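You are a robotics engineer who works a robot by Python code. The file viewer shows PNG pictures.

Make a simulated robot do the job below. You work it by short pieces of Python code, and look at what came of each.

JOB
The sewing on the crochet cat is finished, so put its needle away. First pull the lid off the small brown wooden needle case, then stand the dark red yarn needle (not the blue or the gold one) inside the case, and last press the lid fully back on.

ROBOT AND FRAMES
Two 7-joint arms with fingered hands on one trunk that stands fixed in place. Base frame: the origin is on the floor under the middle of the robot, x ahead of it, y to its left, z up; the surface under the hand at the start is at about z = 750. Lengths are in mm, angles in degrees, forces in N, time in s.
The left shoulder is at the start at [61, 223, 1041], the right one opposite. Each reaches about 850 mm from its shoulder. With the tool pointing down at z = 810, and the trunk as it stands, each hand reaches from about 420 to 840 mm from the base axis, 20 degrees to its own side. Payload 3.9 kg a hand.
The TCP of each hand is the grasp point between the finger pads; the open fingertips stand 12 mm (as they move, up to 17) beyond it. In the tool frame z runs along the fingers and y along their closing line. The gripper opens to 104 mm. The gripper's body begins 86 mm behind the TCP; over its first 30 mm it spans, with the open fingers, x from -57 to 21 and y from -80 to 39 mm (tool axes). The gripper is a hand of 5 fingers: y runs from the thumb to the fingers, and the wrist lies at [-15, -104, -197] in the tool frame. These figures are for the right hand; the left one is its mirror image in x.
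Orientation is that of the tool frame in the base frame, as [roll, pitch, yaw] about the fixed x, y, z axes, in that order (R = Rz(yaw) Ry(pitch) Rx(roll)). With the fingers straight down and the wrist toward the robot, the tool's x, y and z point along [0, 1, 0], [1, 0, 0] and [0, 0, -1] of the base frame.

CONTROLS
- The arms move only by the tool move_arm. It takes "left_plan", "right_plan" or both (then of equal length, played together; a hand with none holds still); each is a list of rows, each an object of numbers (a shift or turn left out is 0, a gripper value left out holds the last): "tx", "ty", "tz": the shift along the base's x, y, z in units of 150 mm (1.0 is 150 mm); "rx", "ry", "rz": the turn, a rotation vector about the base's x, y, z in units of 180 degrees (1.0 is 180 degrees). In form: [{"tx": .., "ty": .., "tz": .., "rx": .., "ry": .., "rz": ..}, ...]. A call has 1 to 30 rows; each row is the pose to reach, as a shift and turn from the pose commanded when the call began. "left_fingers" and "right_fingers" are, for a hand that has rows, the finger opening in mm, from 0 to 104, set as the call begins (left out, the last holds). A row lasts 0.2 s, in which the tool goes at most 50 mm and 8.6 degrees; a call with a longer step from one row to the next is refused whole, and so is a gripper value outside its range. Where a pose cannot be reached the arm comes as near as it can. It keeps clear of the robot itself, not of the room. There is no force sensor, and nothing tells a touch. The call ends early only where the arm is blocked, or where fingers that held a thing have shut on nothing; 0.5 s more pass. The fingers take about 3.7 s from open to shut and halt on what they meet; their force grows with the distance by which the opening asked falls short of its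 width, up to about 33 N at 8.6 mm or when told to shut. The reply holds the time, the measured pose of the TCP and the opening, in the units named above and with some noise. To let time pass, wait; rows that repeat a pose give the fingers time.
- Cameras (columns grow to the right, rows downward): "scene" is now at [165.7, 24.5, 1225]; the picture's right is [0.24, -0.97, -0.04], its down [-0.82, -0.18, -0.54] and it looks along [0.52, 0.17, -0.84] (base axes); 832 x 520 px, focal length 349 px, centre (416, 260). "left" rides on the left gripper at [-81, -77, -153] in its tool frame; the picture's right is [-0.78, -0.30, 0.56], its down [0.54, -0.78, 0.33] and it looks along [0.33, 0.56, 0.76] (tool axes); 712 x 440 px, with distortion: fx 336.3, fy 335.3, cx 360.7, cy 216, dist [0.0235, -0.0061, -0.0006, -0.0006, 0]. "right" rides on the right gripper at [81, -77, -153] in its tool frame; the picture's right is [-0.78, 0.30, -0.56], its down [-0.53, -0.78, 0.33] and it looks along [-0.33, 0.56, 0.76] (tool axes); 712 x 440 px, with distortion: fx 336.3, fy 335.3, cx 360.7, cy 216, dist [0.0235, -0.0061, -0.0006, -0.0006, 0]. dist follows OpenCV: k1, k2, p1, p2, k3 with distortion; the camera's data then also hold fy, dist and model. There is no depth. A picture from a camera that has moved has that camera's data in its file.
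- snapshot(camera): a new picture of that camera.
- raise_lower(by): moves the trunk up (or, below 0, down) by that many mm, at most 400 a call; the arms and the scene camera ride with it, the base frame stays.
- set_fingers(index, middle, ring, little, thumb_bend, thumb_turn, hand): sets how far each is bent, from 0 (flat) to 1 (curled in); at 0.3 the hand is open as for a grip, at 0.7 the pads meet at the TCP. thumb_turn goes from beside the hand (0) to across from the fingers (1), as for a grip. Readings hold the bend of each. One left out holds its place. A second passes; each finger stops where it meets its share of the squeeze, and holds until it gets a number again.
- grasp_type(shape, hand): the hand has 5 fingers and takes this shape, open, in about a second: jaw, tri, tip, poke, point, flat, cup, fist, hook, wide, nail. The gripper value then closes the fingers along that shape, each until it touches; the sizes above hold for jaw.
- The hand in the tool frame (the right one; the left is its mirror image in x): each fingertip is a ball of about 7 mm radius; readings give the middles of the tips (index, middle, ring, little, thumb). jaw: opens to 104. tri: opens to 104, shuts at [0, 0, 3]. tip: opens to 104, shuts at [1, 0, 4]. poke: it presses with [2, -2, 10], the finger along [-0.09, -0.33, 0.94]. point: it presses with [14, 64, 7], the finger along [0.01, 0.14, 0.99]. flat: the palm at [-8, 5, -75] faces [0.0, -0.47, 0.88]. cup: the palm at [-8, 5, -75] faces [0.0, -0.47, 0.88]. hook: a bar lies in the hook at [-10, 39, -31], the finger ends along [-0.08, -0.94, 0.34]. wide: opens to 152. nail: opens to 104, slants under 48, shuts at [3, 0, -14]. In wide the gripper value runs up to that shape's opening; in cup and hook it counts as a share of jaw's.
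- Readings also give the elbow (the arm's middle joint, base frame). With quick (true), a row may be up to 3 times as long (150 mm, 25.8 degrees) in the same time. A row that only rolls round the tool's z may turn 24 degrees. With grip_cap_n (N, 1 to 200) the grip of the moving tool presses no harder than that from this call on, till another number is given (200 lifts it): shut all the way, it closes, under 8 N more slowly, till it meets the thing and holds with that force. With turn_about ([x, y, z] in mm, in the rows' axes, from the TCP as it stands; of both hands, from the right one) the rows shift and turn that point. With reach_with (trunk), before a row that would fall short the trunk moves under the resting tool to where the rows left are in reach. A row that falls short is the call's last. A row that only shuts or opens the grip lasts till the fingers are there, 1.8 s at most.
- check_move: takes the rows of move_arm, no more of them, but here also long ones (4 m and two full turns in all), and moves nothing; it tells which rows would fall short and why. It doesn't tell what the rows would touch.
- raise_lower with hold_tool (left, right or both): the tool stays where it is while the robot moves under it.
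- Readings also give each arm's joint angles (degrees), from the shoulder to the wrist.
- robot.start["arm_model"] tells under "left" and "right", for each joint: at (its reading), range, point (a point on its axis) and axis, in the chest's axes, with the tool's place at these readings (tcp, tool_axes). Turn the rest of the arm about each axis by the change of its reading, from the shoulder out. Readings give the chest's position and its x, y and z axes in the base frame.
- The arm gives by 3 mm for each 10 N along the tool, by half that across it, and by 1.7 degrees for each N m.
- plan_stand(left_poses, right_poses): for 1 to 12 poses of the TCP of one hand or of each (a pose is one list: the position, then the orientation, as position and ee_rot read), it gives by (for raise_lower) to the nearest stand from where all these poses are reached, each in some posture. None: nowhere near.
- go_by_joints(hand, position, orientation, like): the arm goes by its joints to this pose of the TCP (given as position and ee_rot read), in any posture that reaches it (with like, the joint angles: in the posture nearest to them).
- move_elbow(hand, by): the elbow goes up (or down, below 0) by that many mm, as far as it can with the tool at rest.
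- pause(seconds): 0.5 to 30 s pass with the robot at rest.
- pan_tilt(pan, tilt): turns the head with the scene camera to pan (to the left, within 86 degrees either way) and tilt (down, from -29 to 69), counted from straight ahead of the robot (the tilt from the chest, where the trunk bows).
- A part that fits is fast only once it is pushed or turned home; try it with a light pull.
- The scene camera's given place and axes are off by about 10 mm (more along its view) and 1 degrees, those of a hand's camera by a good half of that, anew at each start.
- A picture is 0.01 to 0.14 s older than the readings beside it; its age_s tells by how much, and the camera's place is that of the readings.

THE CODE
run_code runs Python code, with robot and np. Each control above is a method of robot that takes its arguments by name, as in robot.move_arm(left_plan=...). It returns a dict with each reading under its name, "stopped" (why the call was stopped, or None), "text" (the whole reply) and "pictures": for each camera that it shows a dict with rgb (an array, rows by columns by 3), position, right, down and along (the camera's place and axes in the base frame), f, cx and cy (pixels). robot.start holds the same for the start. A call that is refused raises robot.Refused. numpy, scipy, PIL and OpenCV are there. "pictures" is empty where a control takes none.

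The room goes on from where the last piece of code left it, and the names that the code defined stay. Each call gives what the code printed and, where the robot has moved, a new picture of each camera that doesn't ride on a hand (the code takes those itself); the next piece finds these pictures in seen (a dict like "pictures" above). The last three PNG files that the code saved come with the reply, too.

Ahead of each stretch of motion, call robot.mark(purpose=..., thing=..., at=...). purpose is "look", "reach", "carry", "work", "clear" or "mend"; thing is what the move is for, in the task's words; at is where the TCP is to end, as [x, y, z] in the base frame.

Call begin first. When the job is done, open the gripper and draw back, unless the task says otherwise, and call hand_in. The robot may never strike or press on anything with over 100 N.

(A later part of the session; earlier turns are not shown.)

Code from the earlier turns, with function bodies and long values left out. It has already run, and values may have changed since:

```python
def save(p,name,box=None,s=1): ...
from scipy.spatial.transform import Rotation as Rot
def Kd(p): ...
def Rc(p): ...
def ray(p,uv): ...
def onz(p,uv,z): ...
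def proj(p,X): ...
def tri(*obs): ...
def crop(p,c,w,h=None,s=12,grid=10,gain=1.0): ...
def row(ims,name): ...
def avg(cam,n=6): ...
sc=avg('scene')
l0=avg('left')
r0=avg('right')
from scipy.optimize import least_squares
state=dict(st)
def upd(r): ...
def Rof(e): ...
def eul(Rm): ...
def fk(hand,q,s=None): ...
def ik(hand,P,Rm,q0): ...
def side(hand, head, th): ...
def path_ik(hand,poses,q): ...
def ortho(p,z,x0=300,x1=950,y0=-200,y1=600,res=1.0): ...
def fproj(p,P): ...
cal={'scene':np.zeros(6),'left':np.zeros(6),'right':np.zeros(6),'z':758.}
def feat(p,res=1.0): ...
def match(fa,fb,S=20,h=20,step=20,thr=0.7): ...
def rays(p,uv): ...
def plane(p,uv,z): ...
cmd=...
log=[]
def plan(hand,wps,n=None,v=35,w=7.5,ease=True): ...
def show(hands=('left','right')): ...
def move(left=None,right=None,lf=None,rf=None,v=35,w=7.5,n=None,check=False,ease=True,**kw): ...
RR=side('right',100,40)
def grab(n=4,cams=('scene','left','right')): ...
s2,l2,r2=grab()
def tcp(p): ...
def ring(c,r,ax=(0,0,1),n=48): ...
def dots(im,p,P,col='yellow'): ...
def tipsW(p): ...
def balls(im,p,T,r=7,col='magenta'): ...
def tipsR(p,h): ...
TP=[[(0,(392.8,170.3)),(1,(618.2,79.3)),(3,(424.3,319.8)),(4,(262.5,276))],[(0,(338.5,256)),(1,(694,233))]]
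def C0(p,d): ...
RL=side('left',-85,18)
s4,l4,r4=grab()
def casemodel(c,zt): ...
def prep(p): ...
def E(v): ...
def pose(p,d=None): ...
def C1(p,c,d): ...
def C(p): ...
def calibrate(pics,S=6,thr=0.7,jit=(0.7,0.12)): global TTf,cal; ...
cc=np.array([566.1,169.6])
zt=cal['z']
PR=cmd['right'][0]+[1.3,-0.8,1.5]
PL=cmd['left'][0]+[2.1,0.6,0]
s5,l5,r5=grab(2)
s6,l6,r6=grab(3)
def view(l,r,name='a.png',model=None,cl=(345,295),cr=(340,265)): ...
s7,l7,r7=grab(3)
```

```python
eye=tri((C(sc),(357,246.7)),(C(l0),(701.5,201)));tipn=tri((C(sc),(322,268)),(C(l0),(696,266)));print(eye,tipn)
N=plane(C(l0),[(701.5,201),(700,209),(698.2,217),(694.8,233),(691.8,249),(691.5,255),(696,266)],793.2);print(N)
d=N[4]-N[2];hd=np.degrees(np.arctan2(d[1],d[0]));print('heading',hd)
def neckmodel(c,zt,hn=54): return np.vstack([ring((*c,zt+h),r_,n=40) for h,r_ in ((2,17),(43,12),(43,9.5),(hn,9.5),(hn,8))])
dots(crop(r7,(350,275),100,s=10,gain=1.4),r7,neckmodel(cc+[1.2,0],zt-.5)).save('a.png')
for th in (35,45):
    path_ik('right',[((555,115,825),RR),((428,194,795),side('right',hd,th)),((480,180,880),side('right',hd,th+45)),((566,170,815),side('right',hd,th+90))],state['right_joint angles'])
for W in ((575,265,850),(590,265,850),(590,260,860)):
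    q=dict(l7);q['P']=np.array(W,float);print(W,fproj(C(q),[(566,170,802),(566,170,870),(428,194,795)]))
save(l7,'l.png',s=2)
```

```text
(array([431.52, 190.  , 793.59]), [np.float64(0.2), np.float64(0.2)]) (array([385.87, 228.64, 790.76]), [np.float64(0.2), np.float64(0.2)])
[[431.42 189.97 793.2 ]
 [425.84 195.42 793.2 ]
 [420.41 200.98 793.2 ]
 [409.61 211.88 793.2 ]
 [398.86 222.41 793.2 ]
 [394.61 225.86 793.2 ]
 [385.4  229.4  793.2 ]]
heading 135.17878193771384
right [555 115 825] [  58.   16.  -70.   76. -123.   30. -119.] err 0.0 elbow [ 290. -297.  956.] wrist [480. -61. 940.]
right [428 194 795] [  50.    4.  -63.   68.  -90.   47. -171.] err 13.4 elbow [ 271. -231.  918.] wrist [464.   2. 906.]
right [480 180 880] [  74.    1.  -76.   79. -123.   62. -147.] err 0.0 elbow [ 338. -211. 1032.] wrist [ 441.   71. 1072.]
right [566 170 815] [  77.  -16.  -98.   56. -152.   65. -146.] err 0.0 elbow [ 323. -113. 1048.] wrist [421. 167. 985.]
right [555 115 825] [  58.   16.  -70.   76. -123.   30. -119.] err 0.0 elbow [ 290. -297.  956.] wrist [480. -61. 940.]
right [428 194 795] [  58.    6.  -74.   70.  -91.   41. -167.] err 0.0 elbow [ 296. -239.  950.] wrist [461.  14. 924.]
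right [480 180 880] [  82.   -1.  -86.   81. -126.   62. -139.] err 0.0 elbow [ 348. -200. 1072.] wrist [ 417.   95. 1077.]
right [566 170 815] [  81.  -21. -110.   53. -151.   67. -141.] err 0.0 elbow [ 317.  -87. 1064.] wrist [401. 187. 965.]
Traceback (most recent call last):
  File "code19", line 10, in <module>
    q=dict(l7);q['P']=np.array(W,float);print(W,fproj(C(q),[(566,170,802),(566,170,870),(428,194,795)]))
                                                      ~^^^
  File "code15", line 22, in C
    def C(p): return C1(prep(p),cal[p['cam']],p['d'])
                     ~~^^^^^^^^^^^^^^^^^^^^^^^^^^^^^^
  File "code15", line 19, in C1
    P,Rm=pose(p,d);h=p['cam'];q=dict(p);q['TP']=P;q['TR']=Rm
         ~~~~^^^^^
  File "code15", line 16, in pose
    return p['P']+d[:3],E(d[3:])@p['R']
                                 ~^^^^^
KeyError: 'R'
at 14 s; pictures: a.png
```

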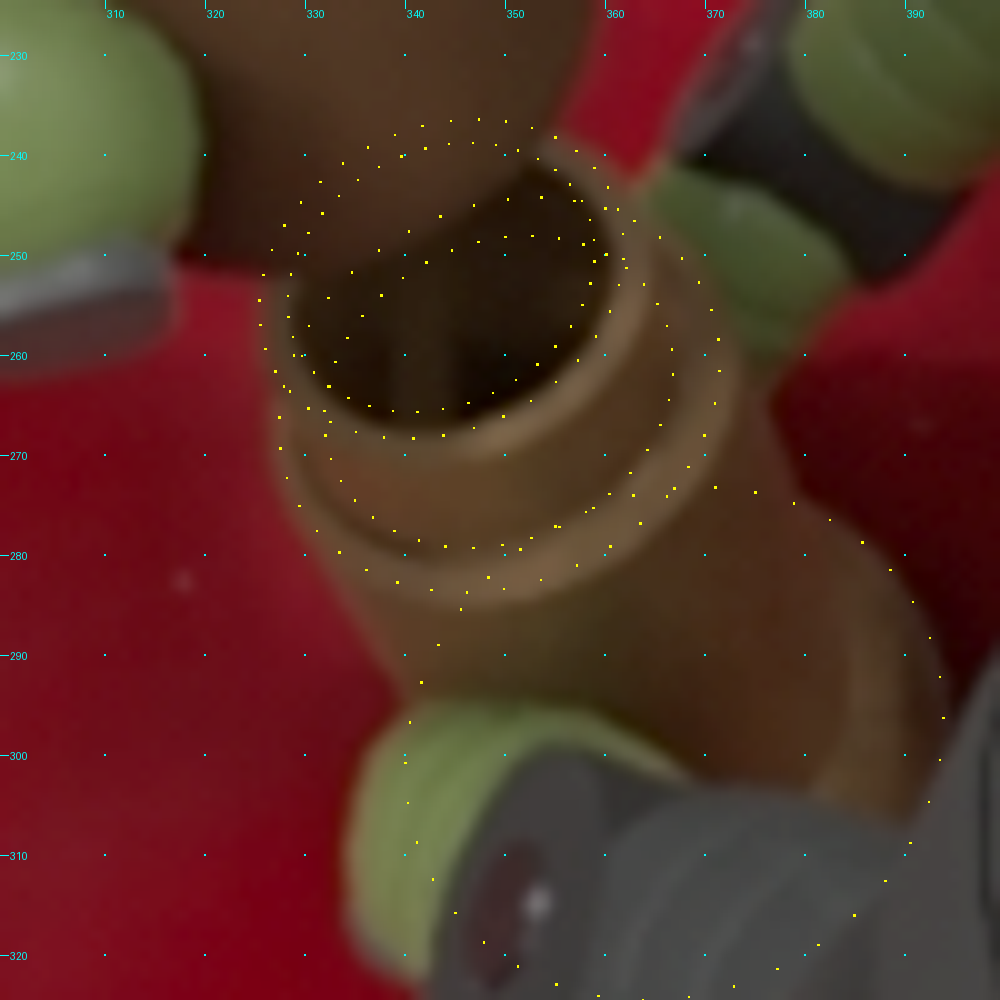

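```python
prep(l7)
for W in ((575,265,850),(590,265,850),(590,260,860)):
    q=dict(l7);q['P']=np.array(W,float);print(W,fproj(C(q),[(566,170,802),(566,170,870),(428,194,795)]).tolist())
RN=side('right',135.2,45)
for hh in (150,160):
    path_ik('right',[((555,115,825),RR),((428,194,795),RN),((480,180,880),side('right',hd,90)),((566,170,870),side('right',hh,135)),((566,170,815),side('right',hh,135))],state['right_joint angles'])
move(right=[((555,115,825),RR),((428,194,795),RN),((480,180,880),side('right',hd,90)),((566,170,870),side('right',158,135)),((566,170,815),side('right',158,135))],check=True,n=30)
```

```text
(575, 265, 850) [[421.2399633454378, 342.7746942579799], [491.6033939594139, 300.8136061193907], [474.27054963310127, 638.3525187952159]]
(590, 265, 850) [[428.11669981715414, 363.15117717109786], [502.8665688056815, 322.9453917133079], [488.5295936587954, 689.1468839917399]]
(590, 260, 860) [[414.32927125485315, 368.28337774851184], [485.644463875087, 329.4351764964259], [465.0533925574228, 692.0492548394184]]
right [555 115 825] [  58.   16.  -70.   76. -123.   30. -119.] err 0.0 elbow [ 290. -297.  956.] wrist [480. -61. 940.]
right [428 194 795] [  58.    6.  -74.   70.  -91.   41. -167.] err 0.0 elbow [ 296. -238.  950.] wrist [461.  14. 924.]
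right [480 180 880] [  82.   -1.  -86.   81. -126.   62. -139.] err 0.0 elbow [ 348. -200. 1072.] wrist [ 417.   95. 1077.]
right [566 170 870] [  88.  -11. -105.   70. -150.   61. -150.] err 0.0 elbow [ 343. -142. 1099.] wrist [ 402.  144. 1020.]
right [566 170 815] [  82.  -13. -109.   65. -155.   58. -146.] err 0.0 elbow [ 335. -133. 1067.] wrist [402. 144. 965.]
right [555 115 825] [  58.   16.  -70.   76. -123.   30. -119.] err 0.0 elbow [ 290. -297.  956.] wrist [480. -61. 940.]
right [428 194 795] [  58.    6.  -74.   70.  -91.   41. -167.] err 0.0 elbow [ 296. -238.  950.] wrist [461.  14. 924.]
right [480 180 880] [  82.   -1.  -86.   81. -126.   62. -139.] err 0.0 elbow [ 348. -200. 1072.] wrist [ 417.   95. 1077.]
right [566 170 870] [  87.   -6. -104.   75. -151.   53. -156.] err 0.0 elbow [ 349. -171. 1097.] wrist [ 409.  116. 1020.]
right [566 170 815] [  81.   -7. -107.   70. -157.   50. -153.] err 0.0 elbow [ 341. -163. 1063.] wrist [409. 116. 965.]
30 every row is in reach
right fingertips at the last pose, as now bent (base frame): [[571.0, 184.0, 814.0], [531.0, 181.0, 865.0], [536.0, 177.0, 881.0], [540.0, 174.0, 893.0], [559.0, 155.0, 814.0]]
at 14 s; pictures: scene
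```

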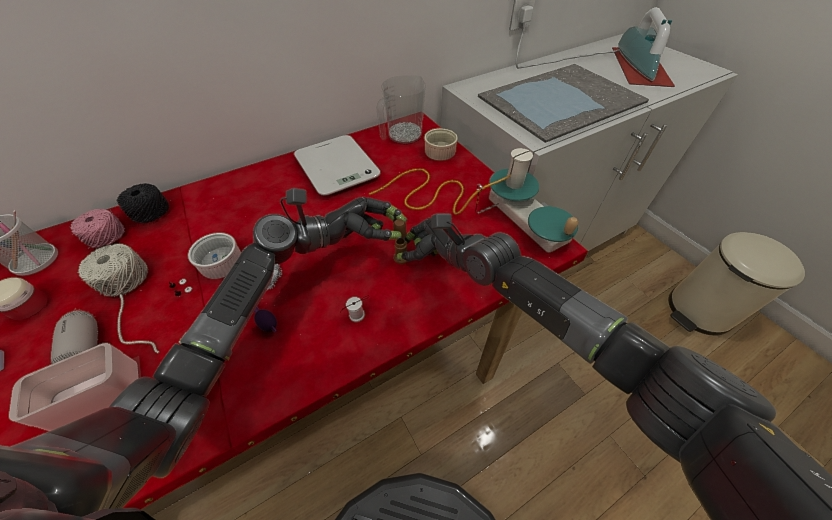

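```python
WL=np.array([575,262,850.])
robot.mark(purpose='clear',thing='needle case and its lid',at=WL.tolist())
move(left=[(WL,RL)],right=[(PR,RR)],rf=40,n=5)
s8,l8,r8=grab(3)
view(l8,r8,cl=(420,330),model=neckmodel(cc,zt-.5,53))
```

```text
left pos [572.7, 262.8, 852.4] cmd [575. 262. 850.] drot [-0.   0.1  0. ] w 18.6 elbow [150.8, 395.2, 887.9] q [25.6, 31.4, -1.6, 72.9, 98.3, -57.5, 6.0]
   tips [[-9.3, 16.1, 4.7], [10.5, 16.1, 3.7], [24.7, -5.0, -65.3], [37.3, -6.6, -70.2], [-0.2, -17.3, 1.6]]
right pos [566.2, 167.0, 774.3] cmd [567.2 166.7 774.9] drot [ 0.  -0.1 -0.2] w 42.6 elbow [292.1, -237.4, 944.0] q [56.6, 5.8, -72.7, 61.2, -121.9, 23.3, -124.3]
   tips [[1.9, 26.6, 3.0], [-9.1, -4.3, -48.4], [-23.9, -6.1, -57.3], [-35.7, -8.2, -63.1], [-0.6, -27.9, 3.1]]
chest [-9.9, 1.8, 1141.4] t 15.9
at 16 s; pictures: scene, a.png
```

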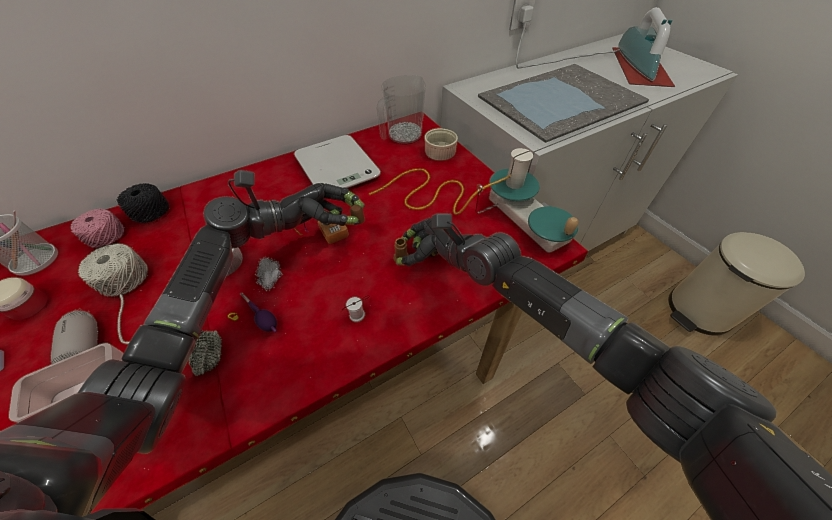

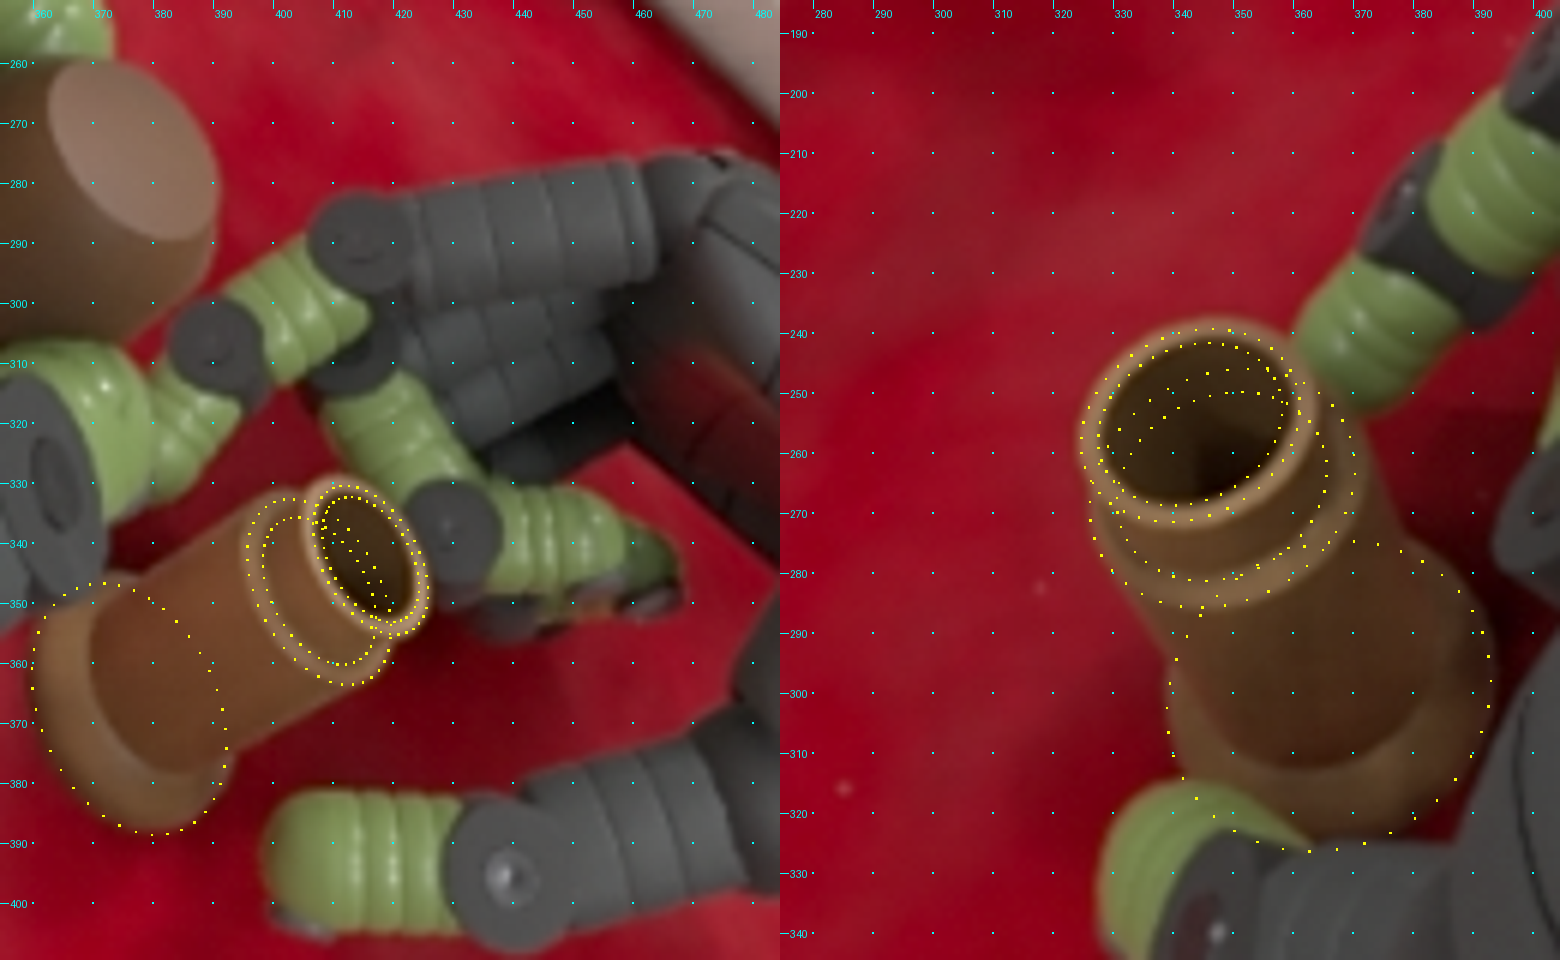

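```python
G=np.array([426.5,194.8,793.2]);PN=G-3.3*RN[:,2]
robot.mark(purpose='reach',thing='dark red yarn needle',at=PN.round().tolist())
move(right=[(PR-40*RR[:,2],RR),((550,120,825),side('right',106,41)),(PN-38*RN[:,2],RN)],v=30)
s9,l9,r9=grab(4)
save(r9,'r.png',s=2)
dots(crop(r9,(300,275),150,130,s=8,gain=1.3),r9,N).save('a.png')
```

```text
right pos [444.8, 175.0, 822.4] cmd [447.2 174.2 822.4] drot [-0.   0.3  0. ] w 42.8 elbow [307.8, -256.2, 970.4] q [61.8, 9.5, -74.6, 72.7, -86.5, 42.9, -166.8]
   tips [[1.9, 26.6, 3.0], [-9.1, -4.3, -48.4], [-25.1, -6.9, -55.0], [-37.0, -7.4, -61.8], [-0.6, -27.9, 3.1]]
chest [-10.1, 1.9, 1141.4] t 18.0
at 18 s; pictures: scene, r.png, a.png
```

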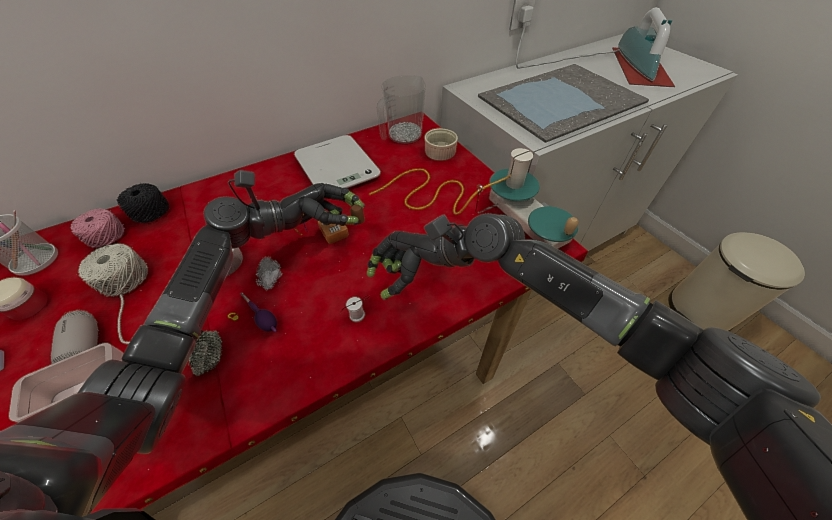

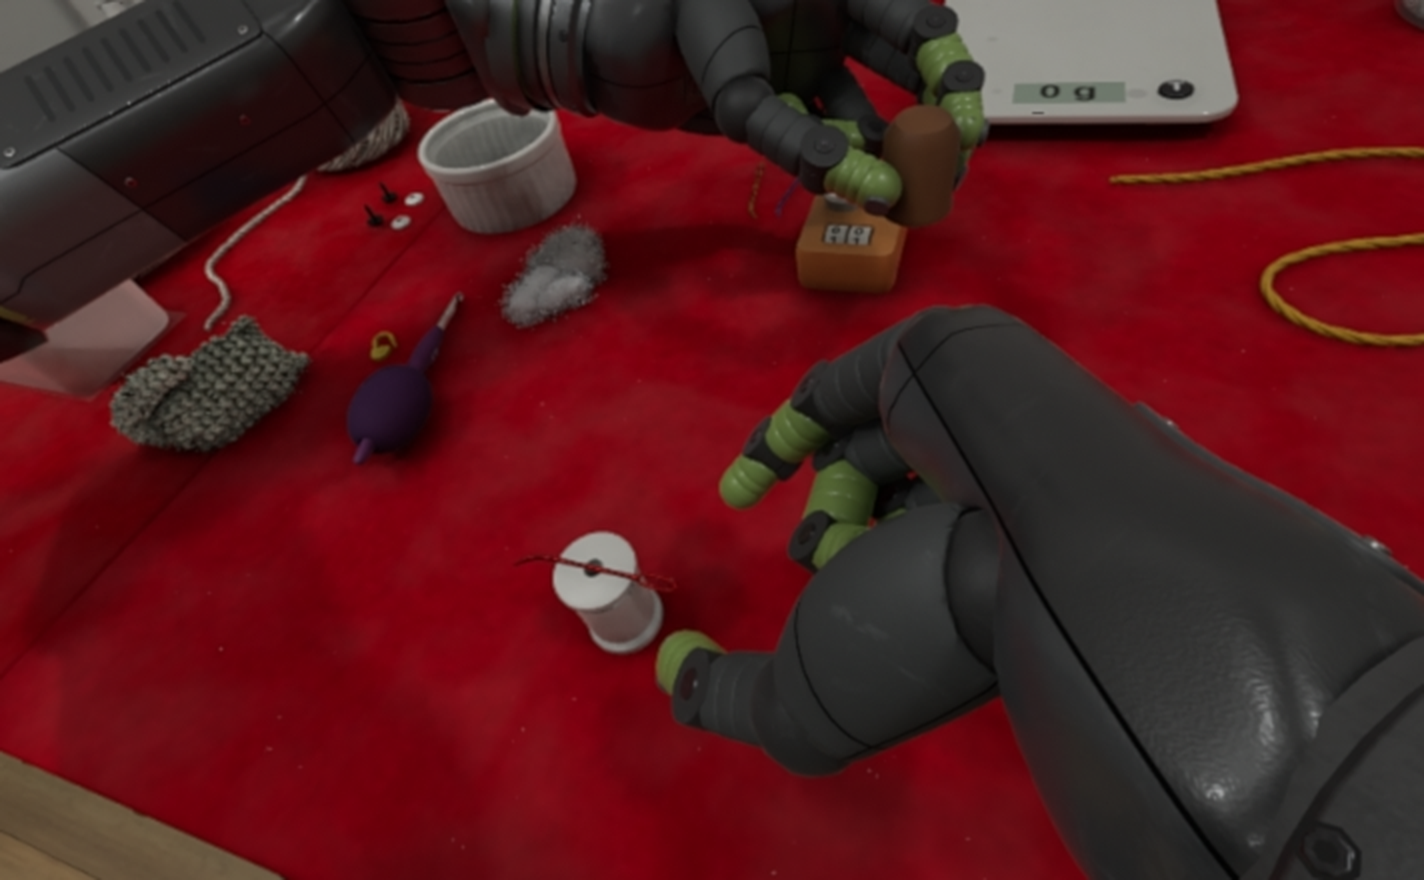

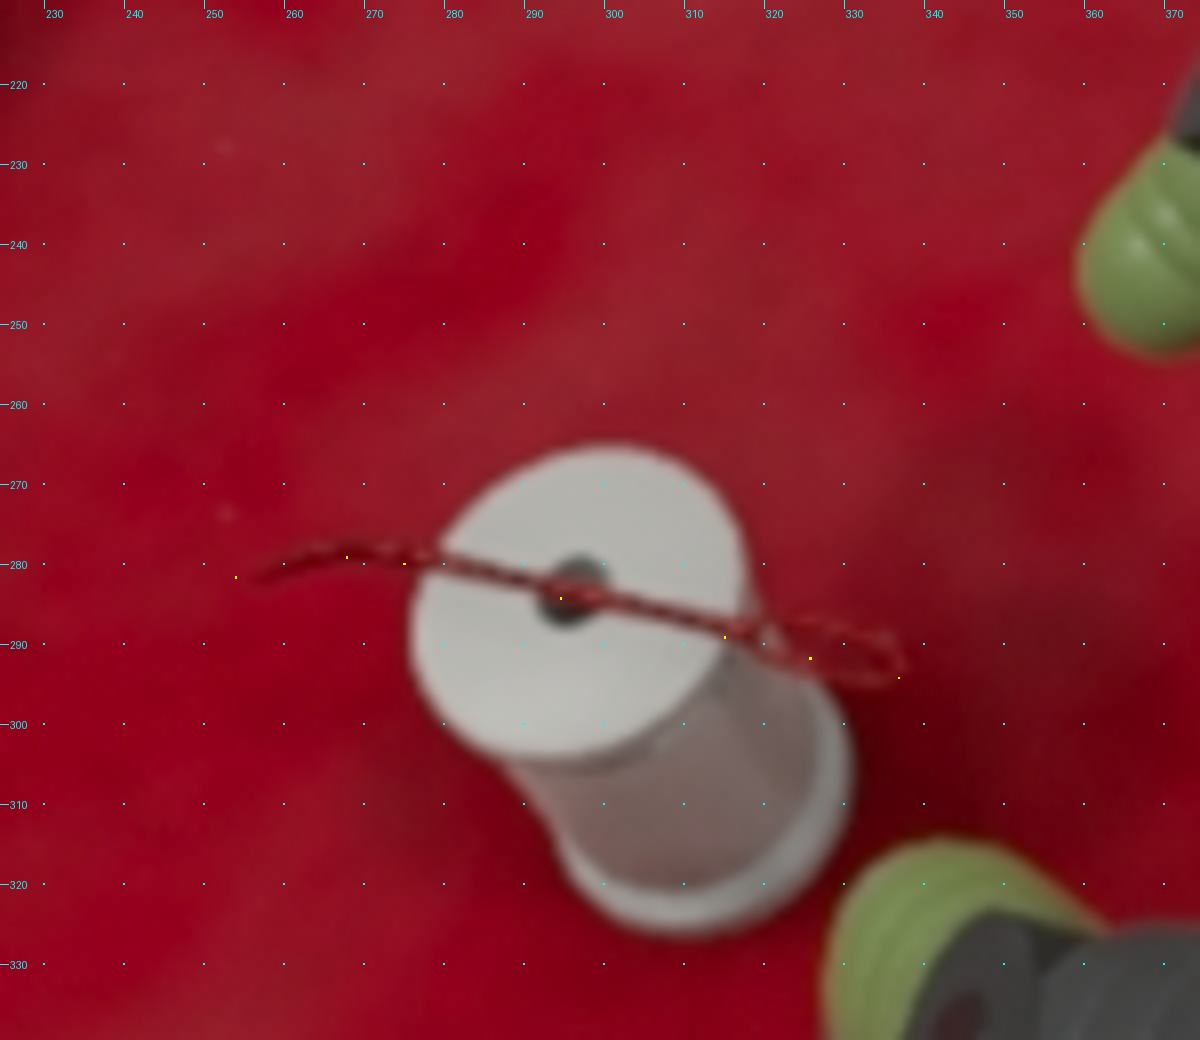

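```python
prep(r9);prep(l9);prep(r8)
pics=[sc,l0,r0,l2,r2,s2,l4,r4,r9,l9,r8]
TP[1].append((8,(296,283.4)))
calibrate(pics)
sp=tri(*[(C(pics[k]),uv) for k,uv in TP[1]]);print(sp);sp=sp[0]
print(tri(*[(C(pics[k]),uv) for k,uv in TP[0]]))
zn=sp[2]+1.0
N9=plane(C(r9),[(337.5,292.7),(329,290.7),(320,288.7),(296,283.6),(279,279.8),(268,278.7),(255.5,282),(316.3,288.3),(331,287.3),(328,294.5)],zn);print(N9,np.linalg.norm(N9-sp,axis=1))
d=N9[4]-N9[0];print(np.degrees(np.arctan2(d[1],d[0])))
print(pose(r9)[0],cmd['right'][0],np.degrees(Rot.from_matrix(pose(r9)[1]@RN.T).as_rotvec()))
```

```text
median err 0.21612486835521802
{'scene': array([ 9.61,  2.44,  3.25, -0.26,  0.27, -0.35]), 'left': array([ 2.42, -3.81,  5.29,  0.22,  0.21, -0.35]), 'right': array([ 0.11, -1.86, -0.79, -0.09,  0.1 ,  0.03]), 'z': np.float64(749.0483116174555)}
[[ 0.13  0.01 -0.07 -0.01 -0.   -0.01]
 [ 0.29  0.36 -0.61 -0.03  0.    0.02]
 [ 0.49  0.71  0.05  0.06  0.05  0.  ]
 [ 0.77 -0.13  0.76  0.    0.03  0.1 ]
 [-0.04 -0.78  0.71  0.03 -0.05 -0.01]
 [ 0.    0.03  0.09 -0.    0.01 -0.  ]
 [-0.64 -0.14  0.4   0.01 -0.03 -0.01]
 [ 0.01  0.3  -0.74  0.01 -0.01  0.  ]
 [-0.39 -0.15 -0.51 -0.05 -0.09 -0.04]
 [-0.41 -0.34  0.13 -0.   -0.01 -0.08]
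 [-0.08  0.3  -0.15 -0.01  0.08 -0.01]] [[ -8.87  31.8    3.27]
 [  9.26  32.42   3.98]
 [ -0.4  -32.02   3.25]
 [ -0.23  31.57   4.17]
 [  0.31 -32.55   3.  ]]
k [ 0.2  -0.53 -0.   -0.5  -0.27 -0.46 -0.61 -0.36  0.27  0.37 -0.02 -0.33
  0.53  0.09 -0.39  0.05 -0.28 -0.3  -0.16  0.17 -0.27  0.71 -0.65 -0.46
 -0.07  1.03  0.16  0.17  0.69 -0.15  0.14 -0.06 -0.09  0.21  0.4   0.55
  0.04 -0.38  0.52  0.05 -0.37  0.35 -0.02  0.05 -0.53  0.1   0.   -0.09
 -0.39 -0.42 -0.28  0.24  0.25 -0.38  0.36 -0.17]
(array([410.4 , 211.92, 792.61]), [np.float64(0.3), np.float64(0.2), np.float64(0.1)])
(array([566.18, 169.72, 827.23]), [np.float64(0.4), np.float64(0.2), np.float64(0.0), np.float64(0.2), np.float64(0.0), np.float64(0.1)])
[[431.73 190.16 793.61]
 [427.52 194.41 793.61]
 [422.95 198.91 793.61]
 [410.31 211.14 793.61]
 [401.06 220.29 793.61]
 [394.59 225.35 793.61]
 [386.13 227.74 793.61]
 [420.93 200.5  793.61]
 [429.65 195.91 793.61]
 [425.87 192.32 793.61]] [30.49 24.51 18.11  1.27 12.58 20.77 28.99 15.57 25.06 24.99]
135.5195492741105
[445.63 174.5  822.01] [447.22 174.22 822.4 ] [-0.05  0.18  0.  ]
at 18 s; pictures: none, as the robot has not moved
```

```python
G=np.array([427.6,194.3,793.6]);PN=G-RN@[0.5,-0.3,3.7]+[1.6,-0.3,0.4]
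robot.mark(purpose='reach',thing='dark red yarn needle',at=PN.round().tolist())
move(right=[(PN,RN)],rf=14,n=5)
s10,l10,r10=grab(4)
row([dots(crop(r10,(340,275),120,110,s=8,gain=1.3),r10,N9),dots(crop(s10,(365,300),60,60,s=14,gain=1.3),s10,N9)],'a.png')
```

```text
right pos [429.8, 192.0, 798.1] cmd [431.5 192.1 796.3] drot [ 0.   0.4 -0. ] w 12.3 elbow [298.7, -244.8, 958.1] q [59.4, 7.2, -76.4, 71.5, -88.7, 40.0, -166.3]
   tips [[2.5, 6.1, 2.5], [-8.2, -4.7, -49.1], [-24.8, -6.3, -57.6], [-36.2, -8.5, -63.0], [-0.6, -6.7, 1.3]]
chest [-10.1, 1.8, 1141.4] t 19.5
at 20 s; pictures: scene, a.png
```

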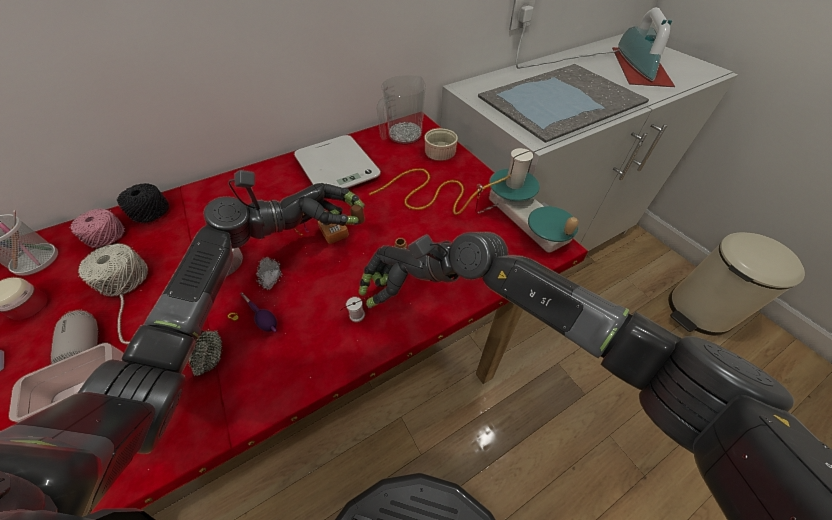

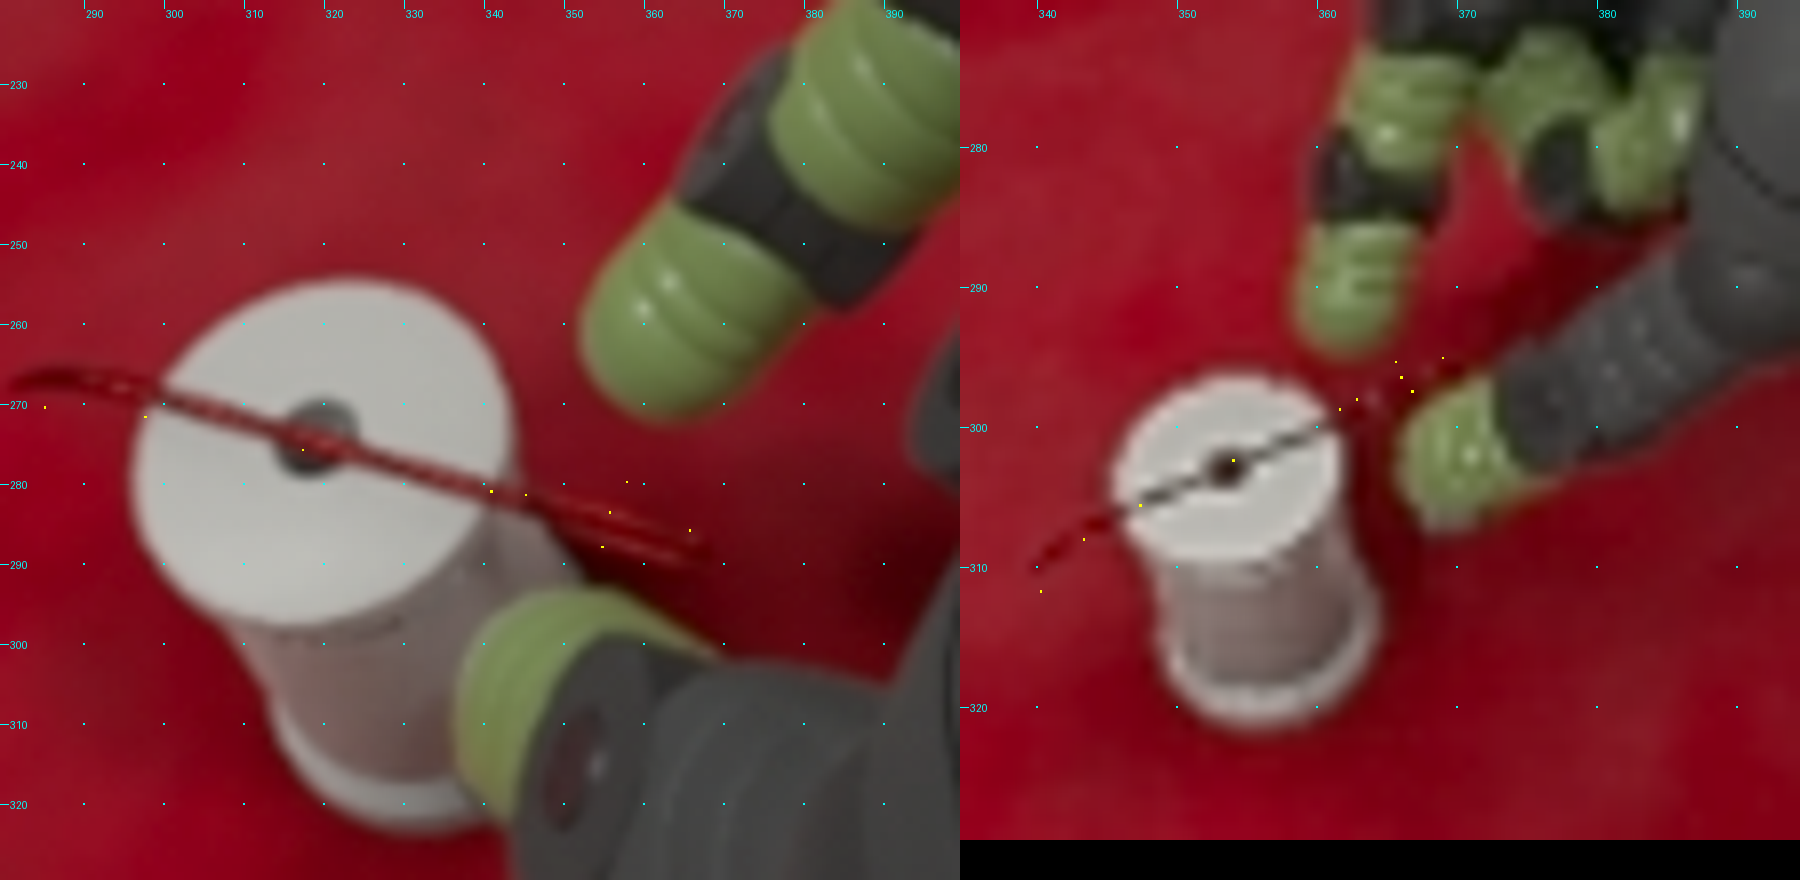

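```python
print(log[-1][1]['text'])
s11,l11,r11=grab(4)
row([dots(crop(r11,(330,275),130,110,s=8,gain=1.3),r11,N9),dots(crop(s11,(362,300),60,60,s=14,gain=1.3),s11,N9)],'a.png')
print(tcp(r10)[0],tcp(r11)[0])
```

```text
t: 19.5
left_position: [572.6, 262.5, 852.2]
left_ee_rot: [-179.6, 71.9, 95.5]
left_width: 18.7
left_shape: tri
left_bend: [0.63, 0.64, 1.0, 1.0, 0.61, 1.0]
left_fingertips: [[-9.3, 16.1, 4.7], [9.1, 16.5, 4.0], [24.9, -3.4, -66.2], [37.4, -5.5, -71.3], [-0.2, -17.3, 1.6]]
left_joint angles: [25.6, 31.3, -1.6, 72.9, 98.2, -57.4, 6.1]
left_elbow: [150.8, 395.2, 887.9]
right_position: [429.8, 192.0, 798.1]
right_ee_rot: [-179.6, -45.3, 134.9]
right_width: 12.3
right_shape: tip
right_bend: [0.71, 0.94, 0.96, 0.97, 0.66, 1.0]
right_fingertips: [[2.5, 6.1, 2.5], [-8.2, -4.7, -49.1], [-24.8, -6.3, -57.6], [-36.2, -8.5, -63.0], [-0.6, -6.7, 1.3]]
right_joint angles: [59.4, 7.2, -76.4, 71.5, -88.7, 40.0, -166.3]
right_elbow: [298.7, -244.8, 958.1]
right joints allow a turn about the tool's z of: [110.0, 0.0]
trunk travel left (down, up): [-256.0, 135.0]
chest position: [-10.1, 1.8, 1141.4]
chest axes: [[0.9976, -0.0001, -0.0688], [0.0, 1.0, -0.0017], [0.0688, 0.0017, 0.9976]]
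head pan, tilt: [14.4, 47.0]
[429.71 193.76 798.23] [429.71 193.76 798.23]
at 20 s; pictures: a.png
```

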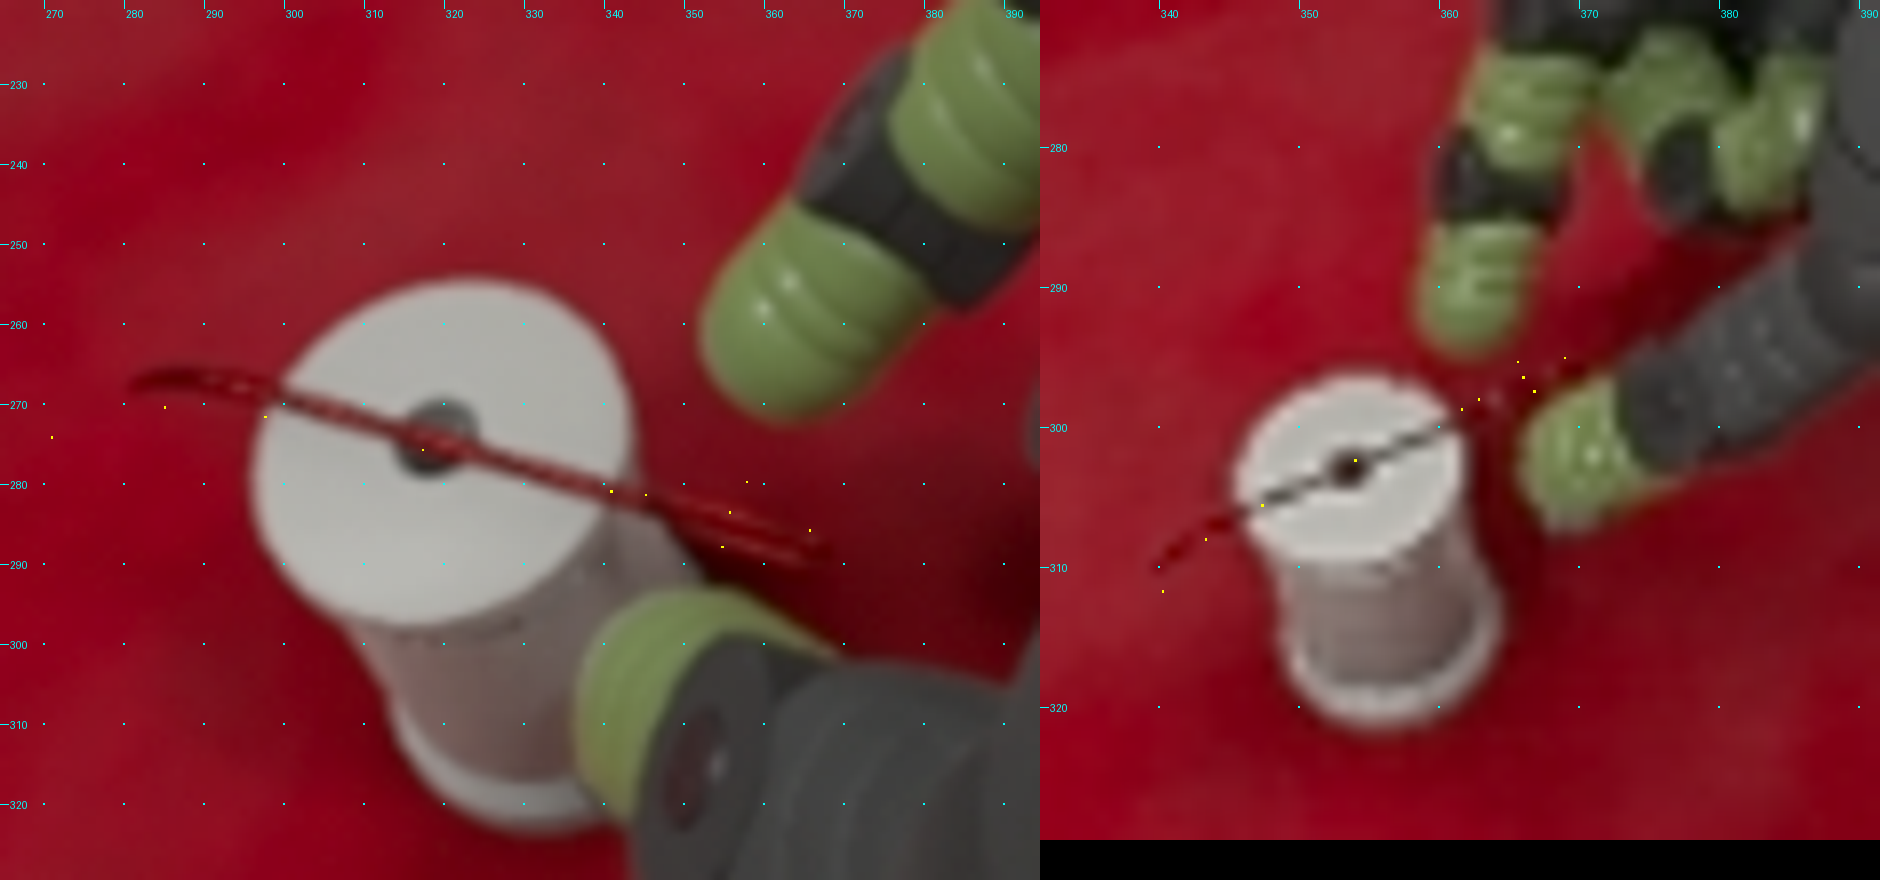

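```python
MAP=[(p,feat(p)) for p in (sc,l0,r0,r2,r9,l9,r8,l4)]
def localize(p,S=5,jit=(1.0,0.12),extra=()):
    prep(p);Fp=feat(p);uv=[];X=[]
    for q,Fq in MAP:
        m=match(Fp,Fq,S=S)
        if len(m): uv.append(m[:,:2]);X.append(plane(C(q),m[:,2:],cal['z']))
    uv=np.vstack(uv);X=np.vstack(X);sig=np.array([jit[0]]*3+[jit[1]]*3)
    f=lambda d:np.r_[(plane(C1(p,cal[p['cam']],d),uv,cal['z'])-X)[:,:2].ravel()/.5,d/sig]
    r=least_squares(f,np.zeros(6),loss='soft_l1');p['d']=r.x
    print(p['cam'],'n',len(uv),'d',r.x,'med',np.median(np.abs(r.fun[:-6]))*.5)
localize(r11);localize(s11,jit=(2,.2))
print(fproj(C(r11),sp),fproj(C(s11),sp))
P,Rm=pose(r11);print(P,cmd['right'][0])
N11=plane(C(r11),[(368,289),(357,285.8),(340,280.8),(319,274.6),(300,269.2)],zn);print(N11,np.linalg.norm(N11-sp,axis=1));print((N11-P)@Rm)
d=N11[4]-N11[0];print(np.degrees(np.arctan2(d[1],d[0])))
for a,b in (((363.3,260.8),(361.8,291.3)),((350.5,307),(370,301.8))):
    X,e=tri((C(r11),a),(C(s11),b));print(X,e,(X-P)@Rm)
```

```text
right n 619 d [-1.24 -0.13 -0.19 -0.02 -0.05  0.03] med 0.13975197767402392
scene n 892 d [ 0.22 -0.85 -0.14 -0.03  0.01 -0.01] med 0.14698369036563008
[[319.16 274.17]] [[353.6  302.81]]
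[429.14 192.35 797.3 ] [431.52 192.12 796.26]
[[430.65 187.56 793.61]
 [426.25 192.6  793.61]
 [419.24 200.66 793.61]
 [410.22 211.07 793.61]
 [401.63 220.81 793.61]] [31.69 25.01 14.35  1.32 12.52]
[[-5.75 -2.32 -0.55]
 [-1.05 -1.85  4.19]
 [ 6.46 -1.05 11.74]
 [16.14 -0.   21.49]
 [25.27  0.86 30.67]]
131.1222797871789
[437.05 205.71 793.  ] [np.float64(0.3), np.float64(0.3)] [-0.34 15.07  5.67]
[417.51 182.48 796.11] [np.float64(0.3), np.float64(0.3)] [  0.04 -15.19   1.81]
at 20 s; pictures: none, as the robot has not moved
```

```python
RN=side('right',131.3,45)
G=np.array([426.2,192.7,793.6]);PN=G-RN@[0.1,-0.1,3.7]+(cmd['right'][0]-P)
print(PN)
robot.mark(purpose='reach',thing='dark red yarn needle',at=PN.round().tolist())
move(right=[(PN,RN)],n=1)
move(right=[(PN,RN)],n=1,rf=0,grip_cap_n=7)
s12,l12,r12=grab(4)
row([dots(crop(r12,(330,275),130,110,s=8,gain=1.3),r12,N11),dots(crop(s12,(362,300),60,60,s=14,gain=1.3),s12,N11)],'a.png')
```

```text
[430.43 190.52 795.11]
right pos [429.6, 190.5, 796.7] cmd [430.4 190.5 795.1] drot [ 0.  -0.2 -0.3] w 13.9 elbow [297.4, -257.1, 955.5] q [59.5, 9.4, -78.7, 76.1, -95.6, 35.6, -156.4]
   tips [[-0.1, 14.8, 5.2], [-7.7, -4.4, -47.0], [-24.6, -7.2, -55.5], [-35.7, -7.7, -62.0], [0.1, -15.5, 2.7]]
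chest [-10.3, 1.4, 1141.4] t 20.4
right pos [429.5, 190.9, 796.5] cmd [430.4 190.5 795.1] drot [-0.  -0.1 -0.4] w 0.2 elbow [297.4, -257.1, 955.5] q [59.5, 9.4, -78.7, 76.1, -95.4, 35.7, -156.6]
   tips [[2.2, 4.3, 4.3], [-7.7, -4.4, -47.0], [-24.6, -7.7, -55.7], [-35.7, -7.7, -62.0], [0.4, -8.1, 3.0]]
chest [-10.1, 1.7, 1141.4] t 21.5
at 22 s; pictures: scene, a.png
```

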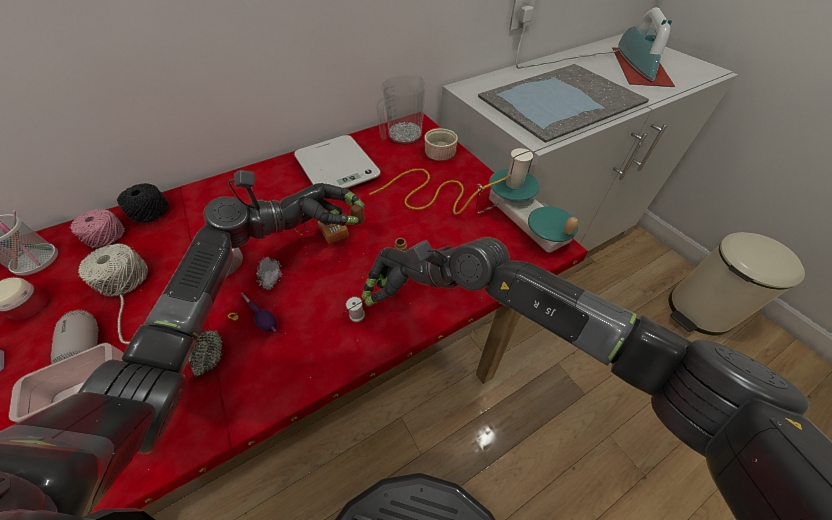

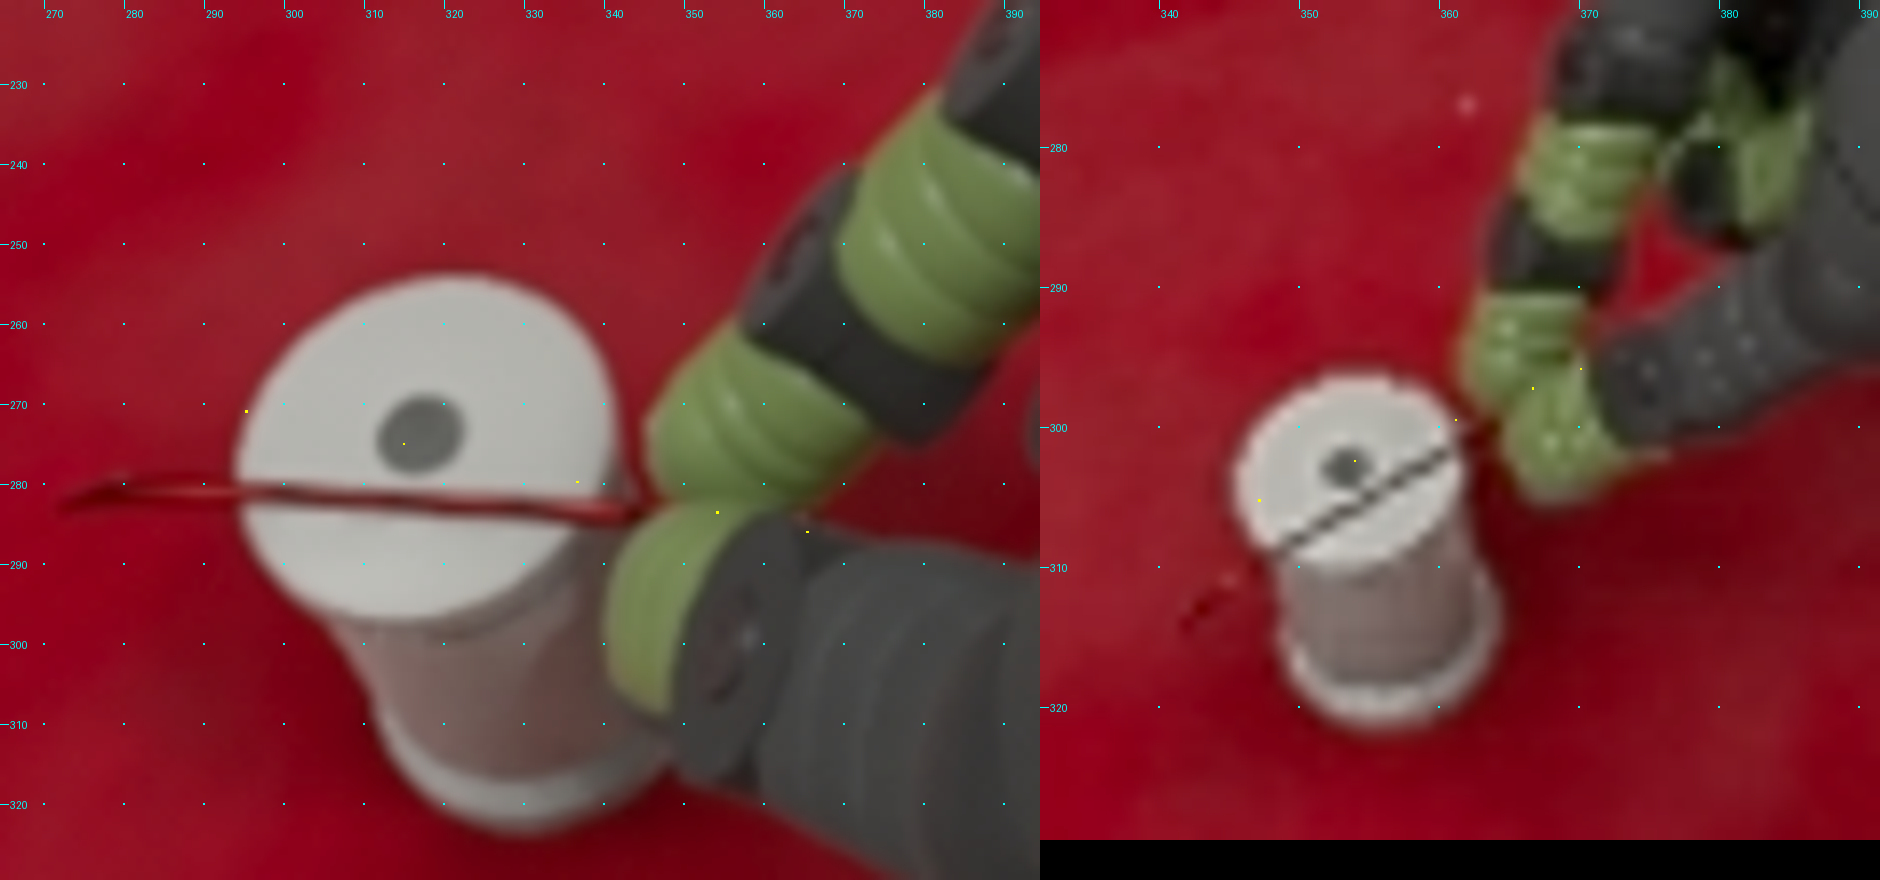

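```python
robot.mark(purpose='carry',thing='dark red yarn needle',at=(PN+[0,0,24]).round().tolist())
move(right=[(PN+[0,0,24],RN)],n=3)
s13,l13,r13=grab(6)
row([crop(r13,(325,285),130,110,s=8,gain=1.3),crop(s13,(360,300),60,60,s=14,gain=1.3)],'a.png')
```

```text
right pos [428.8, 189.8, 821.5] cmd [430.4 190.5 819.1] drot [-0.  -0.1 -0.4] w 0.2 elbow [309.8, -262.4, 970.3] q [61.8, 10.3, -78.5, 79.1, -96.7, 37.0, -152.3]
   tips [[2.2, 2.9, 3.7], [-7.9, -3.0, -56.3], [-23.6, -6.7, -64.7], [-36.3, -6.7, -69.0], [-1.6, -6.3, 1.7]]
chest [-10.1, 1.7, 1141.4] t 22.6
at 23 s; pictures: scene, a.png
```

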